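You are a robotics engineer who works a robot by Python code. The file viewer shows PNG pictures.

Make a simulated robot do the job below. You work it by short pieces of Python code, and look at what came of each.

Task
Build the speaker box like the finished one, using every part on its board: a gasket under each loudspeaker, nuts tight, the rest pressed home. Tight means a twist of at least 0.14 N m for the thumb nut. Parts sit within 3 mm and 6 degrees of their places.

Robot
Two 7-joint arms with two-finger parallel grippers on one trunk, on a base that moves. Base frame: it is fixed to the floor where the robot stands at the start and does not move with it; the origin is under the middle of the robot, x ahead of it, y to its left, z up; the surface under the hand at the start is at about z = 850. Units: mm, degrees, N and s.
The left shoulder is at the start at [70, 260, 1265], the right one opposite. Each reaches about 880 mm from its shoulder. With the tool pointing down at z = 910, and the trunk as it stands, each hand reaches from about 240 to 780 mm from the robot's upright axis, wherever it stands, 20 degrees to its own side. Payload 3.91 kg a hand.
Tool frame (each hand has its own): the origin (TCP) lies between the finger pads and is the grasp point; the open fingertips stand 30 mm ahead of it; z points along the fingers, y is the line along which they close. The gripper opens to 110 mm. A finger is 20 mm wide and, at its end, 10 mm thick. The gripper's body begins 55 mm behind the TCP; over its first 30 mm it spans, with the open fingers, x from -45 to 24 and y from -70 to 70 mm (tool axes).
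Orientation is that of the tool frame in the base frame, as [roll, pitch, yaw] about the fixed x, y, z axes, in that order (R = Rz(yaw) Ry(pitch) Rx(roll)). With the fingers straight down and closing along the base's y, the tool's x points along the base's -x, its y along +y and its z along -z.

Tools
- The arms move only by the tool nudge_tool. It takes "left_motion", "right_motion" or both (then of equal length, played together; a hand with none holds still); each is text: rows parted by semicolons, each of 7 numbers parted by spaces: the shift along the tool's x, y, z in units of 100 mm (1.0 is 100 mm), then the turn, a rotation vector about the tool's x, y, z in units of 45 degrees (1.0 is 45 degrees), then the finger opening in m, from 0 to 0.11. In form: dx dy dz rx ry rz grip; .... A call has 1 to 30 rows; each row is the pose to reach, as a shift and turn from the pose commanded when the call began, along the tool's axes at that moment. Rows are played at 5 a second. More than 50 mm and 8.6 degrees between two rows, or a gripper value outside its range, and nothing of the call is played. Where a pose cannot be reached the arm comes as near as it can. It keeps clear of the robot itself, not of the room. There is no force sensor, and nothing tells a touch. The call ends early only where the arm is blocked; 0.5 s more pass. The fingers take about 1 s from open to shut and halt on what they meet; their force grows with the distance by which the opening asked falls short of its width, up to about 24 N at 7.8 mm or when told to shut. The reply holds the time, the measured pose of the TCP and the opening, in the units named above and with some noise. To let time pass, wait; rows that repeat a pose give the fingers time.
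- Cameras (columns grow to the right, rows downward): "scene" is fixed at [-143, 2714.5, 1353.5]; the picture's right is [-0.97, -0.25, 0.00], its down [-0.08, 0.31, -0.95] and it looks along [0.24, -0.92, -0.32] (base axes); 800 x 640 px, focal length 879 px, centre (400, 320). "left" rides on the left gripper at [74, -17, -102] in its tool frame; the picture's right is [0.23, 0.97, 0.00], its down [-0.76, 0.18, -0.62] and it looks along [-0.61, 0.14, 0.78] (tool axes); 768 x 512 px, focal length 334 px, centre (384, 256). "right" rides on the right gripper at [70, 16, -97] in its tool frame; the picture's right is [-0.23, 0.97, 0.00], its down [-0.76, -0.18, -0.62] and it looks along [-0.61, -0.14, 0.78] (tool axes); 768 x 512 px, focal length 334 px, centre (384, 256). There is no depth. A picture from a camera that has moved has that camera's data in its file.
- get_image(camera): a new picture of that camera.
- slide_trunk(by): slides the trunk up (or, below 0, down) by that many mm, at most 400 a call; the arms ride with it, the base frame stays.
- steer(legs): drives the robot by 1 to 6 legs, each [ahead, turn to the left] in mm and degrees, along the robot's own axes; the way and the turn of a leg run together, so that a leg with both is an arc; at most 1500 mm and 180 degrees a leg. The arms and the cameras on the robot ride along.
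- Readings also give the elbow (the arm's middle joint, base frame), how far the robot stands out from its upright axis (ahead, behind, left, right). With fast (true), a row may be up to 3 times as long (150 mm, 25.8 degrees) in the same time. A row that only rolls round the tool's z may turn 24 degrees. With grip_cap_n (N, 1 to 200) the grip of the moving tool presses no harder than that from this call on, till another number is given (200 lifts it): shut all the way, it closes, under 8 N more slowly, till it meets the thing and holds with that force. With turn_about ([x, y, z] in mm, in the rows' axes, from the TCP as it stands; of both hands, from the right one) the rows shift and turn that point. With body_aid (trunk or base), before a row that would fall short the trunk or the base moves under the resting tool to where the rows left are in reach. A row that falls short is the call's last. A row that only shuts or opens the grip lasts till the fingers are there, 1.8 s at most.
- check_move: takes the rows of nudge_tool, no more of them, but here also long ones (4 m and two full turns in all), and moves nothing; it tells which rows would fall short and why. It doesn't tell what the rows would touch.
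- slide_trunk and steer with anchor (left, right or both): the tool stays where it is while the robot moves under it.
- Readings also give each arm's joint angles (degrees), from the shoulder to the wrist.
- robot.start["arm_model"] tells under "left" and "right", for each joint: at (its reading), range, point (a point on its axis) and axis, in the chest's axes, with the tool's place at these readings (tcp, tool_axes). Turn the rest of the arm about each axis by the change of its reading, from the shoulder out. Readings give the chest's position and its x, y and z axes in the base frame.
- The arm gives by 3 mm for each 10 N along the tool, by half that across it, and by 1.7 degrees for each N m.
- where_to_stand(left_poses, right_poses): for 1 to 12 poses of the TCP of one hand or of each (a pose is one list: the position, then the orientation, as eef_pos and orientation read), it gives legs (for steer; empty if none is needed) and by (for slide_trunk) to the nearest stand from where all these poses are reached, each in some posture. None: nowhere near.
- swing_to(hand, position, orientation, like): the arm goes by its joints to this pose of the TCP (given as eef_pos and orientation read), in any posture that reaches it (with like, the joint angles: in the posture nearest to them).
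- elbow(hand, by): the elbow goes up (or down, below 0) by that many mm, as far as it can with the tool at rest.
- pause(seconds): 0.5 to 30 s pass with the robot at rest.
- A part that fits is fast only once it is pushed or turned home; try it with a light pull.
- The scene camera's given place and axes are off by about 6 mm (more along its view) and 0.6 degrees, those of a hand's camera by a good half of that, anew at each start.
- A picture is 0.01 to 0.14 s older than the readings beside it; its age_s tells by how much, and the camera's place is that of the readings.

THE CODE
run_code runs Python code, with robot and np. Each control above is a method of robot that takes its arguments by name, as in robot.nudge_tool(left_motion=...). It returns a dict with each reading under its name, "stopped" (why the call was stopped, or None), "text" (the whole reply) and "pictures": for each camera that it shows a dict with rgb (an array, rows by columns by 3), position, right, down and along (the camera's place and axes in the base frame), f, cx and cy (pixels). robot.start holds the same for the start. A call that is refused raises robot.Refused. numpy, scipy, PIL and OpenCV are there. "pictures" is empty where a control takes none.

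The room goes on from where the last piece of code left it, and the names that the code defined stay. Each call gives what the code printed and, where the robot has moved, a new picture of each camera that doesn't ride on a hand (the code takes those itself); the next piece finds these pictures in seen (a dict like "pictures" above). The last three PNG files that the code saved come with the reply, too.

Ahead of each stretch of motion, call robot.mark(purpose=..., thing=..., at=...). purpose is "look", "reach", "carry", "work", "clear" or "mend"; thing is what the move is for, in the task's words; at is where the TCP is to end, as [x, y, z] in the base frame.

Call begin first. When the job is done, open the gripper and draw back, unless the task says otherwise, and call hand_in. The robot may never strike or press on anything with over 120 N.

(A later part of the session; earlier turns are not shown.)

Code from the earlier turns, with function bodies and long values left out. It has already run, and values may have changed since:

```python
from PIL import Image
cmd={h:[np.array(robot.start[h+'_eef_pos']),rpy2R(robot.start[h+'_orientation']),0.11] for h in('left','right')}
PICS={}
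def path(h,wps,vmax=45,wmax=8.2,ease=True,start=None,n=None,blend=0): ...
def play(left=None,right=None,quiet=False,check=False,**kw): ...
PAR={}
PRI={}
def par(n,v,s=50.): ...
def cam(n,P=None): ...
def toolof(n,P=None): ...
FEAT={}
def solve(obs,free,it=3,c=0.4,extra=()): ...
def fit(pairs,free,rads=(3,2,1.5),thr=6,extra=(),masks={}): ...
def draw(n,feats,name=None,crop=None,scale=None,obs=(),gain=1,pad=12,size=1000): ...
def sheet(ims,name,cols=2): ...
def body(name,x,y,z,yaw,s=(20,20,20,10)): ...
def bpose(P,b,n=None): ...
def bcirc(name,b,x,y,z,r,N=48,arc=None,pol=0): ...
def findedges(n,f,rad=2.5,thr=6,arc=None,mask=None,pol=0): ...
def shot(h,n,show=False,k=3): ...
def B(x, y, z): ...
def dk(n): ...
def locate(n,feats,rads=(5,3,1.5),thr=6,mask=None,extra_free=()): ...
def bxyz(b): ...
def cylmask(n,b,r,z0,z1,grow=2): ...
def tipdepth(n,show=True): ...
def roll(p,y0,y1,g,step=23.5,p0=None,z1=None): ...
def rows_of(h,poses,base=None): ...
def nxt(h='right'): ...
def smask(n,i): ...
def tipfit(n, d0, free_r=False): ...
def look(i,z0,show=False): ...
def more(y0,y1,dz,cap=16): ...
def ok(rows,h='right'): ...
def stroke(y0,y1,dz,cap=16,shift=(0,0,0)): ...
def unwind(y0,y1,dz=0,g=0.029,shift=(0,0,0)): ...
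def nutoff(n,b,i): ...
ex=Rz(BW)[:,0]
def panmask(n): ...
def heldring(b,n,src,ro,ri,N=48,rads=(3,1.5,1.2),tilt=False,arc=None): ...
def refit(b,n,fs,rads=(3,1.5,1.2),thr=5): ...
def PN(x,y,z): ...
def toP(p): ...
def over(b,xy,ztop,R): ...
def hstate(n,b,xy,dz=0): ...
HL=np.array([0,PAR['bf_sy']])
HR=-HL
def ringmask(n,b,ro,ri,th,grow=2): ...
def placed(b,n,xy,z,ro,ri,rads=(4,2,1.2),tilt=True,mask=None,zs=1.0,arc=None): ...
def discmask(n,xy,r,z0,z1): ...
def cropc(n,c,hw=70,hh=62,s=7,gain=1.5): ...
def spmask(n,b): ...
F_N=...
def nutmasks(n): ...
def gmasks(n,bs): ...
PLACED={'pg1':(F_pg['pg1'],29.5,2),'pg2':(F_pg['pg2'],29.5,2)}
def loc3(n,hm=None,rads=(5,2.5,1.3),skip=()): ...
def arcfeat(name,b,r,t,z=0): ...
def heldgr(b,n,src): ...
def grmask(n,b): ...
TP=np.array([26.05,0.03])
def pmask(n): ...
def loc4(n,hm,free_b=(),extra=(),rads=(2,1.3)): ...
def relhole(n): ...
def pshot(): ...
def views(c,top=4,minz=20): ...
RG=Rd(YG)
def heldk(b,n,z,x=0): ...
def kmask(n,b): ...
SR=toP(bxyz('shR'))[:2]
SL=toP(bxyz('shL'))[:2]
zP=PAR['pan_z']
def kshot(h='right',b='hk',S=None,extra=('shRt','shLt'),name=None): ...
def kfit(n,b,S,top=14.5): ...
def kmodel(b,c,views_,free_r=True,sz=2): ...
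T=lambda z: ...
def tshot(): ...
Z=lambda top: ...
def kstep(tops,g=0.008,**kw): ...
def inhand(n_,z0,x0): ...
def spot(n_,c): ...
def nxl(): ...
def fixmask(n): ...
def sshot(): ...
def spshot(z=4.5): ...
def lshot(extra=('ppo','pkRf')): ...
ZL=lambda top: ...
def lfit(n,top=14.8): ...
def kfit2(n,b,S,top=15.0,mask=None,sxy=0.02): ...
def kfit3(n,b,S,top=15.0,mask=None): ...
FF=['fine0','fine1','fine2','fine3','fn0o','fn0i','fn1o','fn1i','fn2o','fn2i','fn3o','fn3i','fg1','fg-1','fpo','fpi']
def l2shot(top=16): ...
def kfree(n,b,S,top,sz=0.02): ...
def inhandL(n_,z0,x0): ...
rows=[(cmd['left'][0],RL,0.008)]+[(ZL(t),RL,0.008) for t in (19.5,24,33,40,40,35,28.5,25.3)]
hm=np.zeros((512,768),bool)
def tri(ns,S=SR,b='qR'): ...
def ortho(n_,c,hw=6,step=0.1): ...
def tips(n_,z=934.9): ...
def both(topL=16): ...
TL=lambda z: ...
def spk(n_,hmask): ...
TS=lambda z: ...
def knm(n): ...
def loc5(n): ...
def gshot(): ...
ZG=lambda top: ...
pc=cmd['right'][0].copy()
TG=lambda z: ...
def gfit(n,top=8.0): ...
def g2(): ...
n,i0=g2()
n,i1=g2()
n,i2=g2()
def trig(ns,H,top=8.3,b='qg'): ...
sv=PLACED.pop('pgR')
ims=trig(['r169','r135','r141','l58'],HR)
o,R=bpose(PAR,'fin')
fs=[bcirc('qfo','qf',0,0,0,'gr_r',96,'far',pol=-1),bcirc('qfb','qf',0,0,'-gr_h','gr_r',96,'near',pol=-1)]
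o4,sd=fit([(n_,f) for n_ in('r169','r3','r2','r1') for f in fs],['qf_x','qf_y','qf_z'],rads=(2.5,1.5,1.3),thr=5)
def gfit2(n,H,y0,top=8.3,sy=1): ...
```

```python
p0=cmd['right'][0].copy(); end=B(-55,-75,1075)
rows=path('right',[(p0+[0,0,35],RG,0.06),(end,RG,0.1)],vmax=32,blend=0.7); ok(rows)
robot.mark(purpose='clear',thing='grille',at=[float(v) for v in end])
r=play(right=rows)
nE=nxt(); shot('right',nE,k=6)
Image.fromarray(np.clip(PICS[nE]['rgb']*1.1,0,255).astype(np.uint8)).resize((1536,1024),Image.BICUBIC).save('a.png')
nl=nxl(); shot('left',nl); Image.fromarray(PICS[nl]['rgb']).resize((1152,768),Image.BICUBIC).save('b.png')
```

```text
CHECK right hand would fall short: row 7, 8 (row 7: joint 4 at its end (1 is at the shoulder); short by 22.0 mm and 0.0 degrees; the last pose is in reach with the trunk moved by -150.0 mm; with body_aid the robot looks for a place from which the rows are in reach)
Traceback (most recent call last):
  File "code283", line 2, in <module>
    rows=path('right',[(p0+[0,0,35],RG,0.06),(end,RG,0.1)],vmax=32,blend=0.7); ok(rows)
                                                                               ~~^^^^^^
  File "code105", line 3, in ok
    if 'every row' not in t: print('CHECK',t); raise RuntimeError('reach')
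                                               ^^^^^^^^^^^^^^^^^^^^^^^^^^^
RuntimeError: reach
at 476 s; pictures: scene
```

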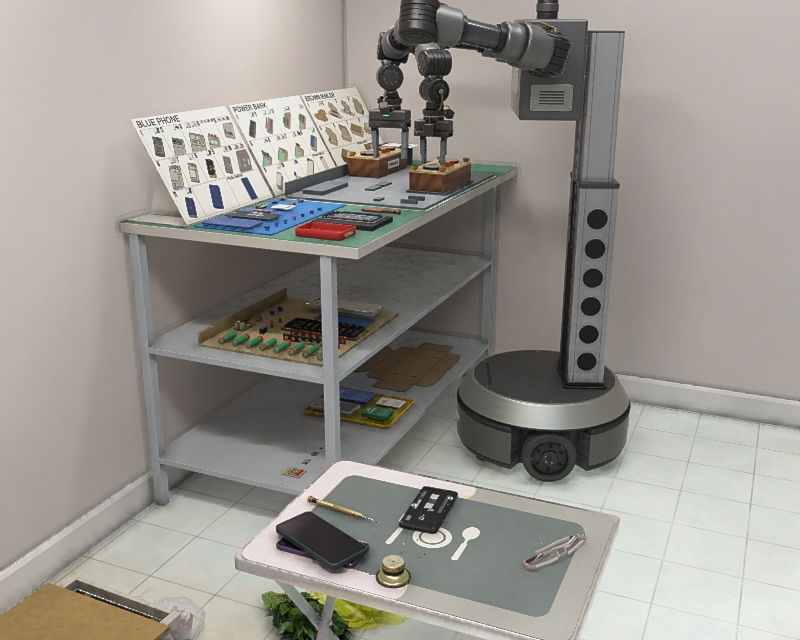

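```python
end=B(115,-70,1068)
rows=path('right',[(p0+[0,0,35],RG,0.056),(end,RG,0.075)],vmax=32,blend=0.7); ok(rows)
robot.mark(purpose='clear',thing='grille',at=[float(v) for v in end])
r=play(right=rows)
nE=nxt(); shot('right',nE,k=6)
Image.fromarray(np.clip(PICS[nE]['rgb']*1.1,0,255).astype(np.uint8)).resize((1536,1024),Image.BICUBIC).save('a.png')
nl=nxl(); shot('left',nl); Image.fromarray(PICS[nl]['rgb']).resize((1152,768),Image.BICUBIC).save('b.png')
```

```text
right t 478.3 pos [ 546.9  -71.  1067.6] err [-0.   0.6 -0.4] rot err [-0.1   0.01 -0.05] yaw 81.5 grip 74.7 q [112.2, 24.5, -107.8, 124.2, -72.0, 12.2, 118.9]
at 478 s; pictures: scene, a.png, b.png
```

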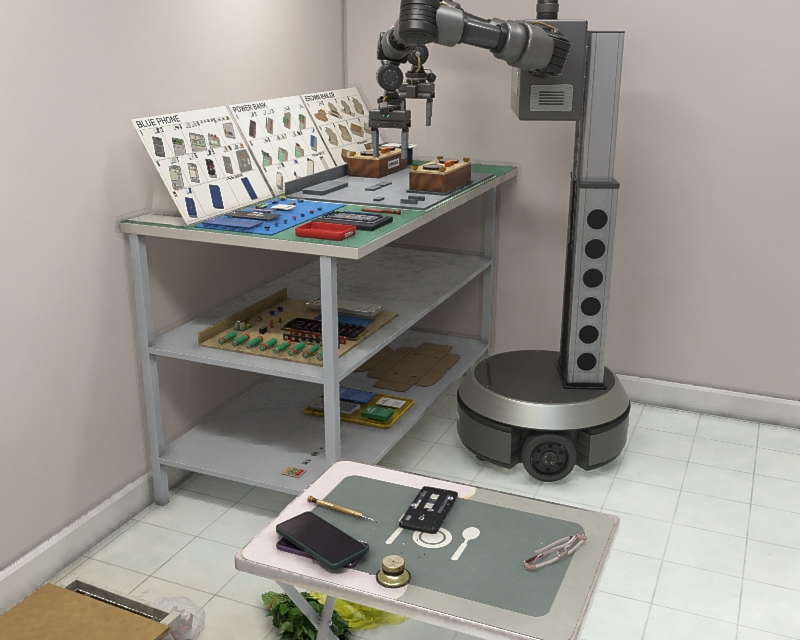

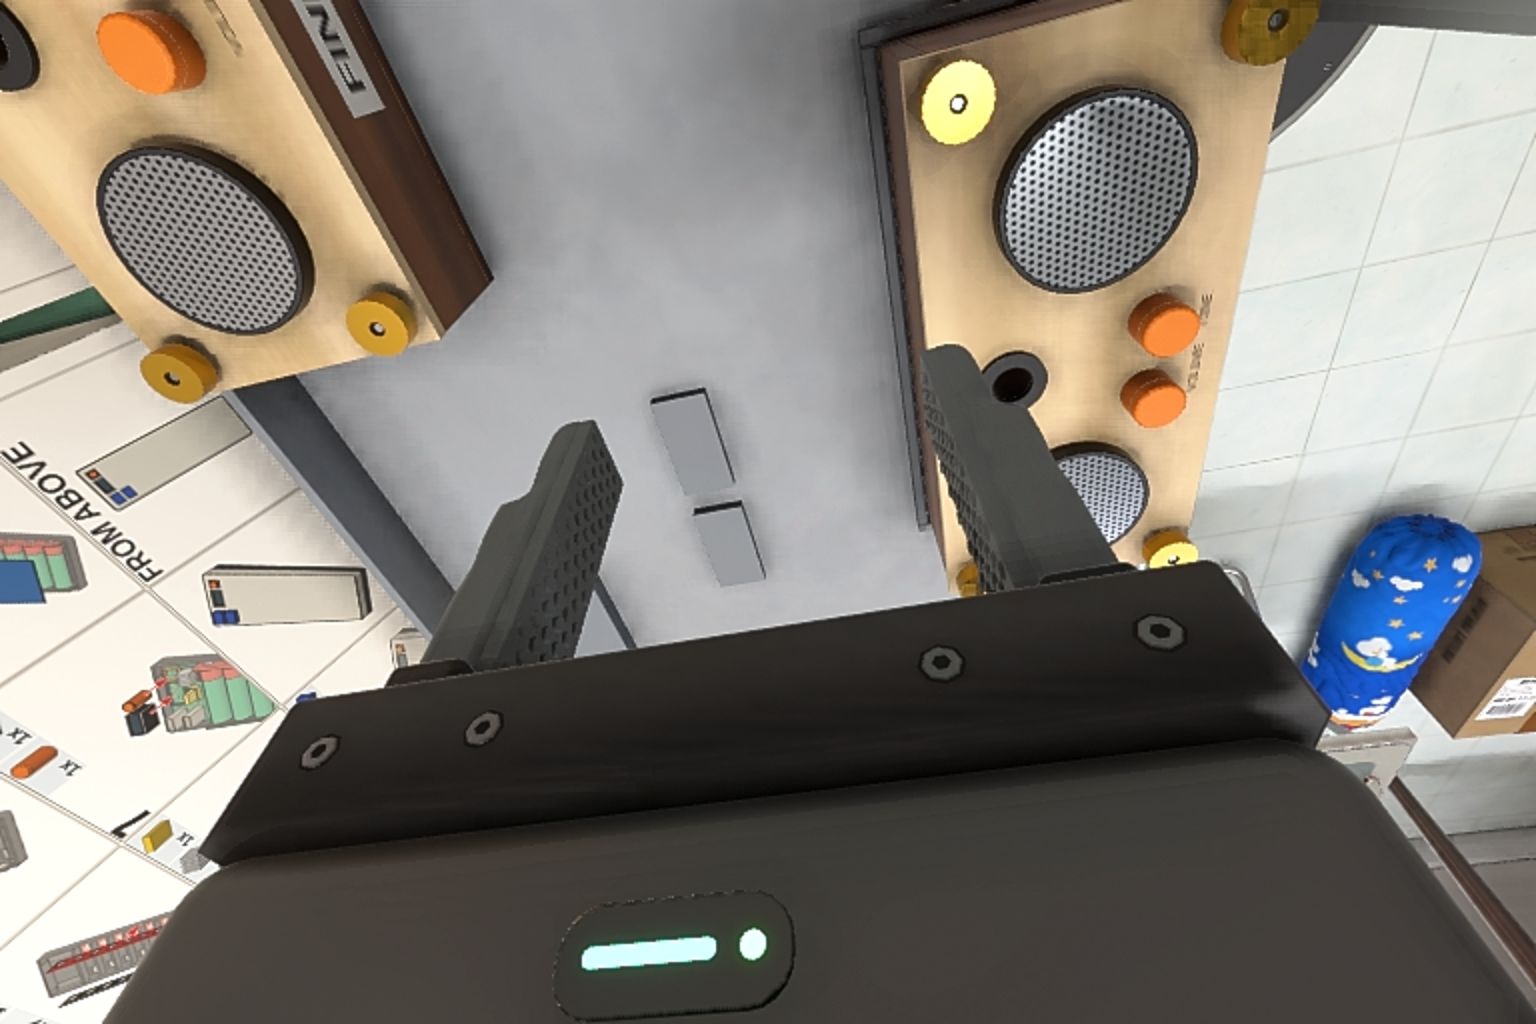

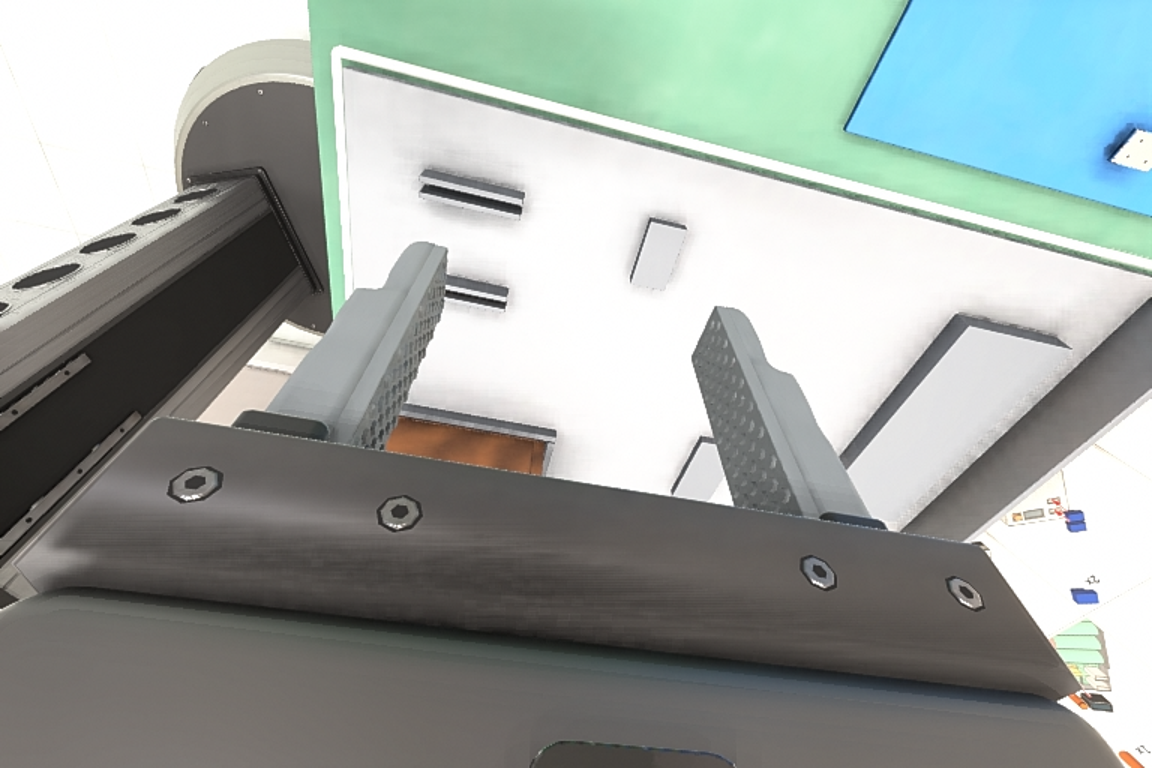

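```python
def cyl(b,xy,z,r,h,pol=0,dz=0):
    body(b,*PN(xy[0],xy[1],zP+z),0,s=(1,1,2,1))
    return [bcirc(b+'o',b,0,0,dz,r,96,'far',pol=pol),bcirc(b+'b',b,0,0,h,r,96,'near',pol=pol)]
par('po_h',2.6,0.01)
objs={'zgR':cyl('zgR',HR+[0.15,0.2],8.5,'gr_r','-gr_h',-1),'zgL':cyl('zgL',HL+[0,0.4],8.5,'gr_r','-gr_h',-1),
      'zkR':cyl('zkR',SR+[-0.1,-0.3],15.2,'k_r','-k_h',0,-0.5),'zkL':cyl('zkL',SL+[-0.3,-0.2],15.2,'k_r','-k_h',0,-0.5),'zp':cyl('zp',np.array(TP)+[0,0.2],2.7,'port_r','-po_h',-1)}
objs['zp'].append(bcirc('zpi','zp',0,0,0,'port_ri',48))
vis={nE:['zgR','zgL','zkR','zkL','zp'],'r169':['zgR','zkR','zp'],'r135':['zgR','zp'],'r184':['zgL','zkL','zp'],'l69':['zkR','zkL','zp'],'l58':['zgR','zp']}
extra_m={'r169':np.zeros((512,768),bool),'r135':kmask('r135','hk'),'l58':kmask('l58','hl')}
extra_m['r169'][283:,668:]=True; extra_m['r169'][345:375,670:705]=False
for k_ in dk(nE): PAR[k_]=0.
for rad in(3.5,2,1.3):
    obs=[]
    for n_,bs in vis.items():
        m0=extra_m.get(n_,np.zeros((512,768),bool)); nm=nutmasks(n_)
        ms={b:cylmask(n_,b,{'zg':32.3,'zk':10.2,'zp':14.2}[b[:2]],-{'zg':8.6,'zk':14.4,'zp':2.7}[b[:2]],0) for b in bs}
        allm=m0|nm
        for m_ in ms.values(): allm=allm|m_
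        cl=toP(cam(n_)['position'])
        for f in('pane0','pane1','pane2','pane3'):
            m_=toP(FEAT[f]['fn'](PAR,n_)[0].mean(0)); k=0 if abs(m_[0])>50 else 1
            if cl[k]*np.sign(m_[k])<abs(m_[k]) or cl[k]*np.sign(m_[k])>abs(m_[k])+60: obs.append(findedges(n_,f,min(rad,2),6,mask=allm))
        obs+=[findedges(n_,f,rad,6,mask=m0) for f in F_N]
        for b in bs:
            mm=m0.copy()
            for b2 in bs:
                if b2!=b and np.linalg.norm(bxyz(b2)-cam(n_)['position'])<np.linalg.norm(bxyz(b)-cam(n_)['position']): mm|=ms[b2]
            obs+=[findedges(n_,f,rad,5,mask=mm) for f in objs[b]]
    obs=[o for o in obs if o]
    sd=solve(obs,sum([dk(n_) for n_ in vis],[])+[b+'_'+a for b in objs for a in'xyz'],it=3,c=max(0.35,rad/4))
print('res %.2f'%np.median(np.abs(np.concatenate([o['r'] for o in obs]))))
for b in objs: print(b,np.round(toP(bxyz(b)),2),'sd z %.2f'%sd[b+'_z'])
for n_ in vis: print(n_,np.round([PAR[k] for k in dk(n_)],2))
draw(nE,sum(objs.values(),[])+list(F_N),'a.png',obs=obs,crop=(430,0,680,310),scale=4,gain=1.2)
```

```text
res 0.14
zgR [  0.21 -67.61   8.88] sd z 0.06
zgL [ 0.02 68.49  8.41] sd z 0.12
zkR [-27.36 -16.3   16.14] sd z 0.25
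zkL [-27.56  15.91  15.71] sd z 0.11
zp [26.11  0.44  2.92] sd z 0.08
r185 [-0.68  0.25  0.24 -0.16  0.06 -0.1 ]
r169 [-0.55  0.07  0.83  0.03 -0.09  0.02]
r135 [-0.63  0.84  0.54 -0.05  0.1  -0.01]
r184 [-1.17  1.11 -0.18  0.06  0.03 -0.07]
l69 [-0.03  0.09 -0.13  0.05  0.03 -0.07]
l58 [-0.31  0.86 -1.02 -0.   -0.02 -0.13]
at 478 s; pictures: a.png
```

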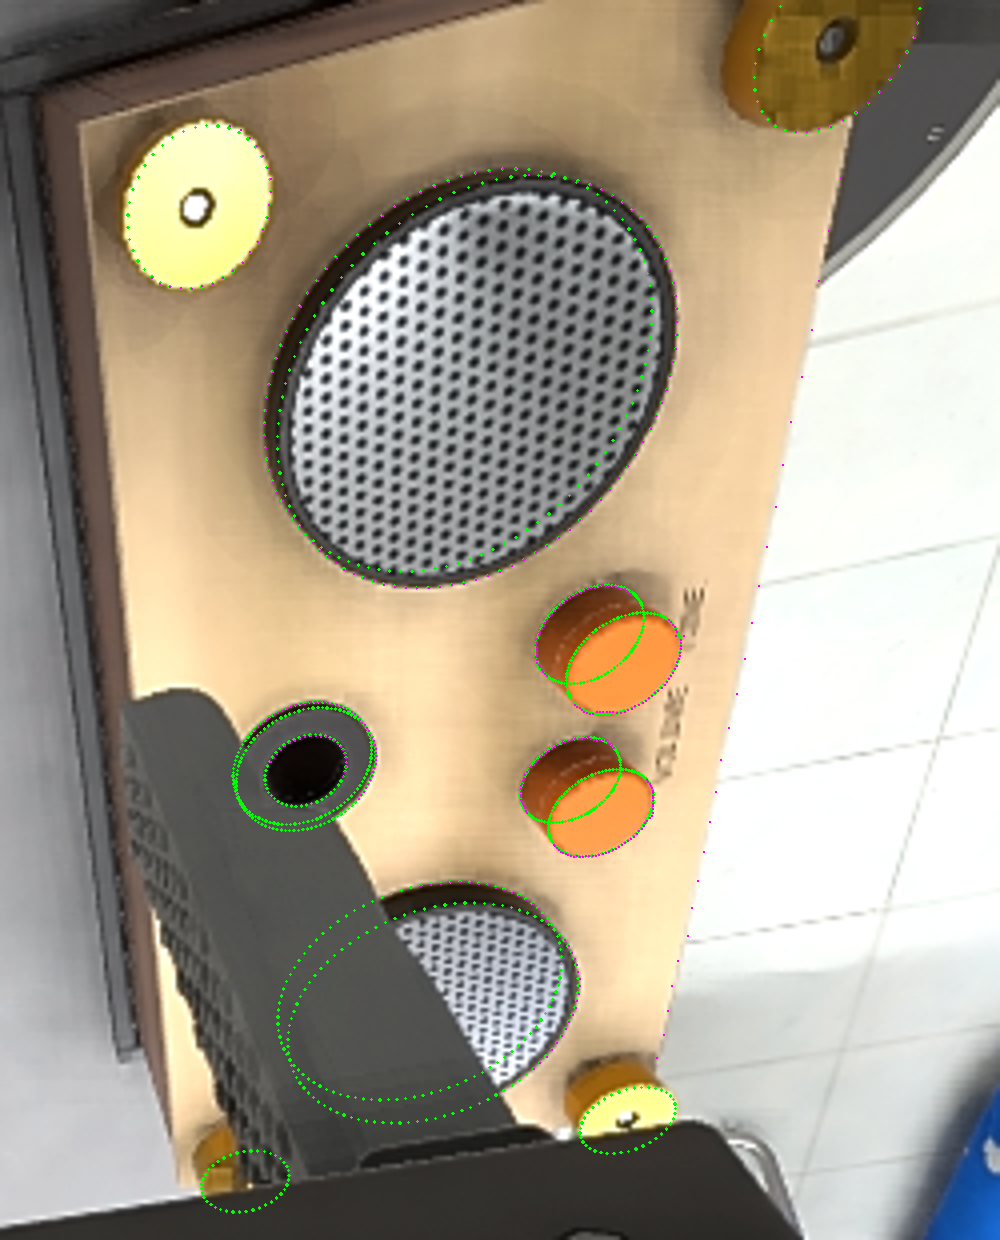

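```python
print([(o['n'],o['f'],len(o['r']),round(float(np.median(o['r'])),2)) for o in obs if o['f'].startswith('zk')])
def zonly(n_,b,xy,z0,mask=None,free='z'):
    s=PN(xy[0],xy[1],zP+z0)
    for a,v in zip('xyz',s): PAR[b+'_'+a]=v; PRI[b+'_'+a]=(v,3)
    for f in objs[b]: FEAT[f]['nomask']=(mask is not None)
    o4,sd=fit([(n_,f) for f in objs[b]],[b+'_'+a for a in free],rads=(2,1.5,1.3),thr=5,masks={n_:mask})
    return np.round(toP(bxyz(b)),2),[(len(o['r']),round(float(np.median(o['r'])),2)) for o in o4]
for n_ in (nE,):
    print(n_,'R',zonly(n_,'zkR',(-27.5,-16.0),15.5),'L',zonly(n_,'zkL',(-27.55,15.95),15.5))
    print(n_,'R',zonly(n_,'zkR',(-27.5,-16.0),15.5,free='xy'),'L',zonly(n_,'zkL',(-27.55,15.95),15.5,free='xy'))
for n_ in ('l66','l63','l54'):
    print(n_,'R',zonly(n_,'zkR',(-27.4,-16.4),15.3),'L',zonly(n_,'zkL',(-27.45,15.55),15.3))
sheet([cropc(n_,PN(-27,0,zP+8),45,45,7,1.1) for n_ in('l67','l69','l66')],'a.png',3)
```

```text
[('r185', 'zkRo', 51, -0.01), ('r185', 'zkRb', 48, -0.05), ('r185', 'zkLo', 51, -0.01), ('r185', 'zkLb', 48, -0.03), ('r169', 'zkRo', 38, 0.31), ('r169', 'zkRb', 37, 0.19), ('r184', 'zkLo', 60, -0.07), ('r184', 'zkLb', 39, -0.13), ('l69', 'zkLo', 24, 0.23), ('l69', 'zkLb', 21, 0.12)]
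r185 R (array([-27.5 , -16.  ,  15.75]), [(51, 0.05), (48, -0.02)]) L (array([-27.55,  15.95,  15.7 ]), [(51, -0.02), (48, -0.03)])
r185 R (array([-27.68, -15.95,  15.5 ]), [(51, 0.04), (48, 0.0)]) L (array([-27.67,  16.07,  15.5 ]), [(51, -0.01), (48, -0.01)])
l66 R (array([-27.4 , -16.4 ,  14.99]), [(53, 0.14), (47, 0.17)]) L (array([-27.45,  15.55,  14.74]), [(50, 0.09), (45, 0.31)])
l63 R (array([-27.4 , -16.4 ,  15.33]), [(40, 0.12), (35, 0.11)]) L (array([-27.45,  15.55,  15.47]), [(38, 0.28), (40, 0.29)])
l54 R (array([-27.4 , -16.4 ,  15.38]), [(40, 0.16), (35, 0.15)]) L (array([-27.45,  15.55,  15.73]), [(36, 0.25), (39, 0.52)])
at 478 s; pictures: a.png
```

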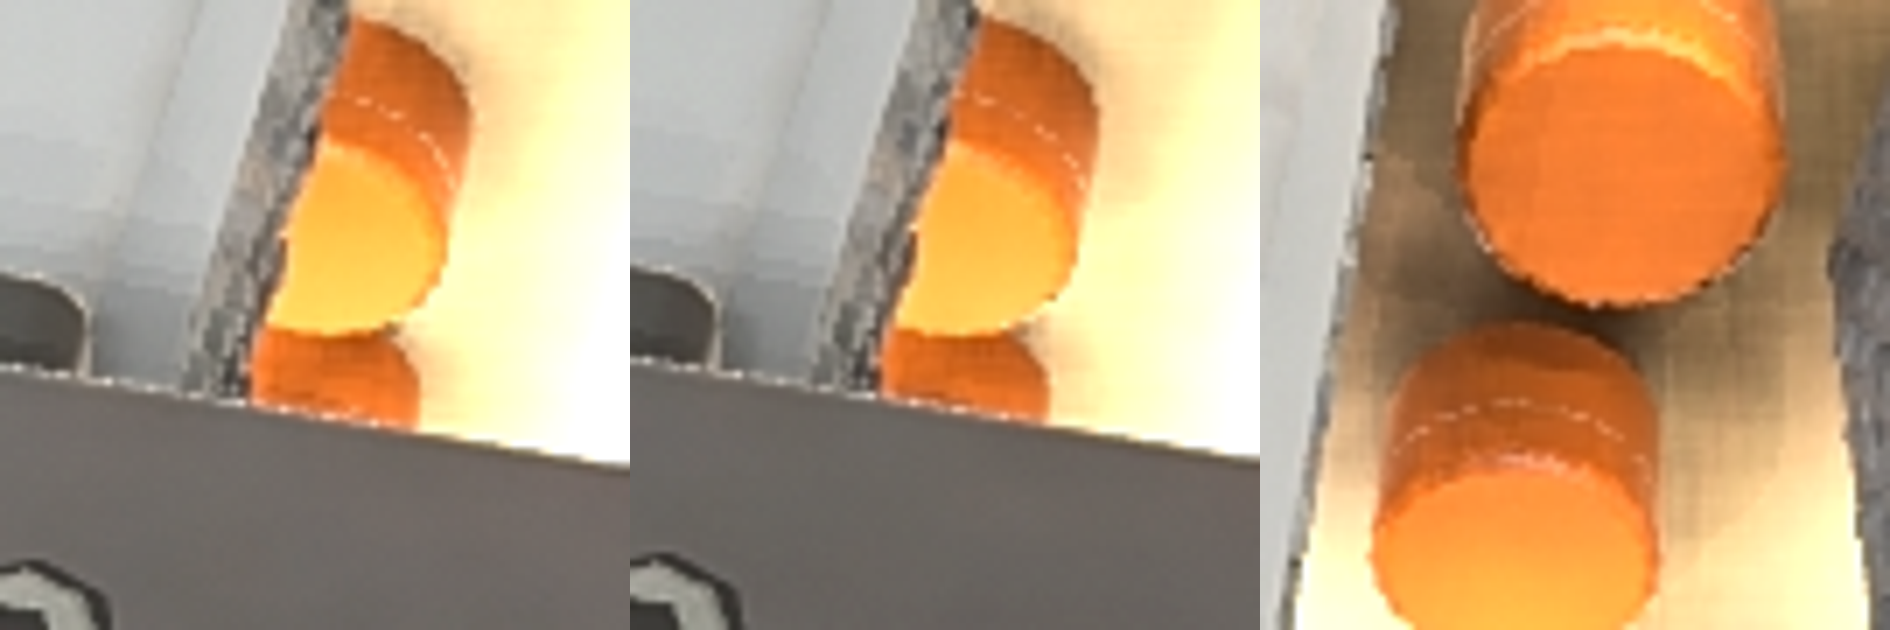

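Request:
hand_in()

```text
Handed in.
```

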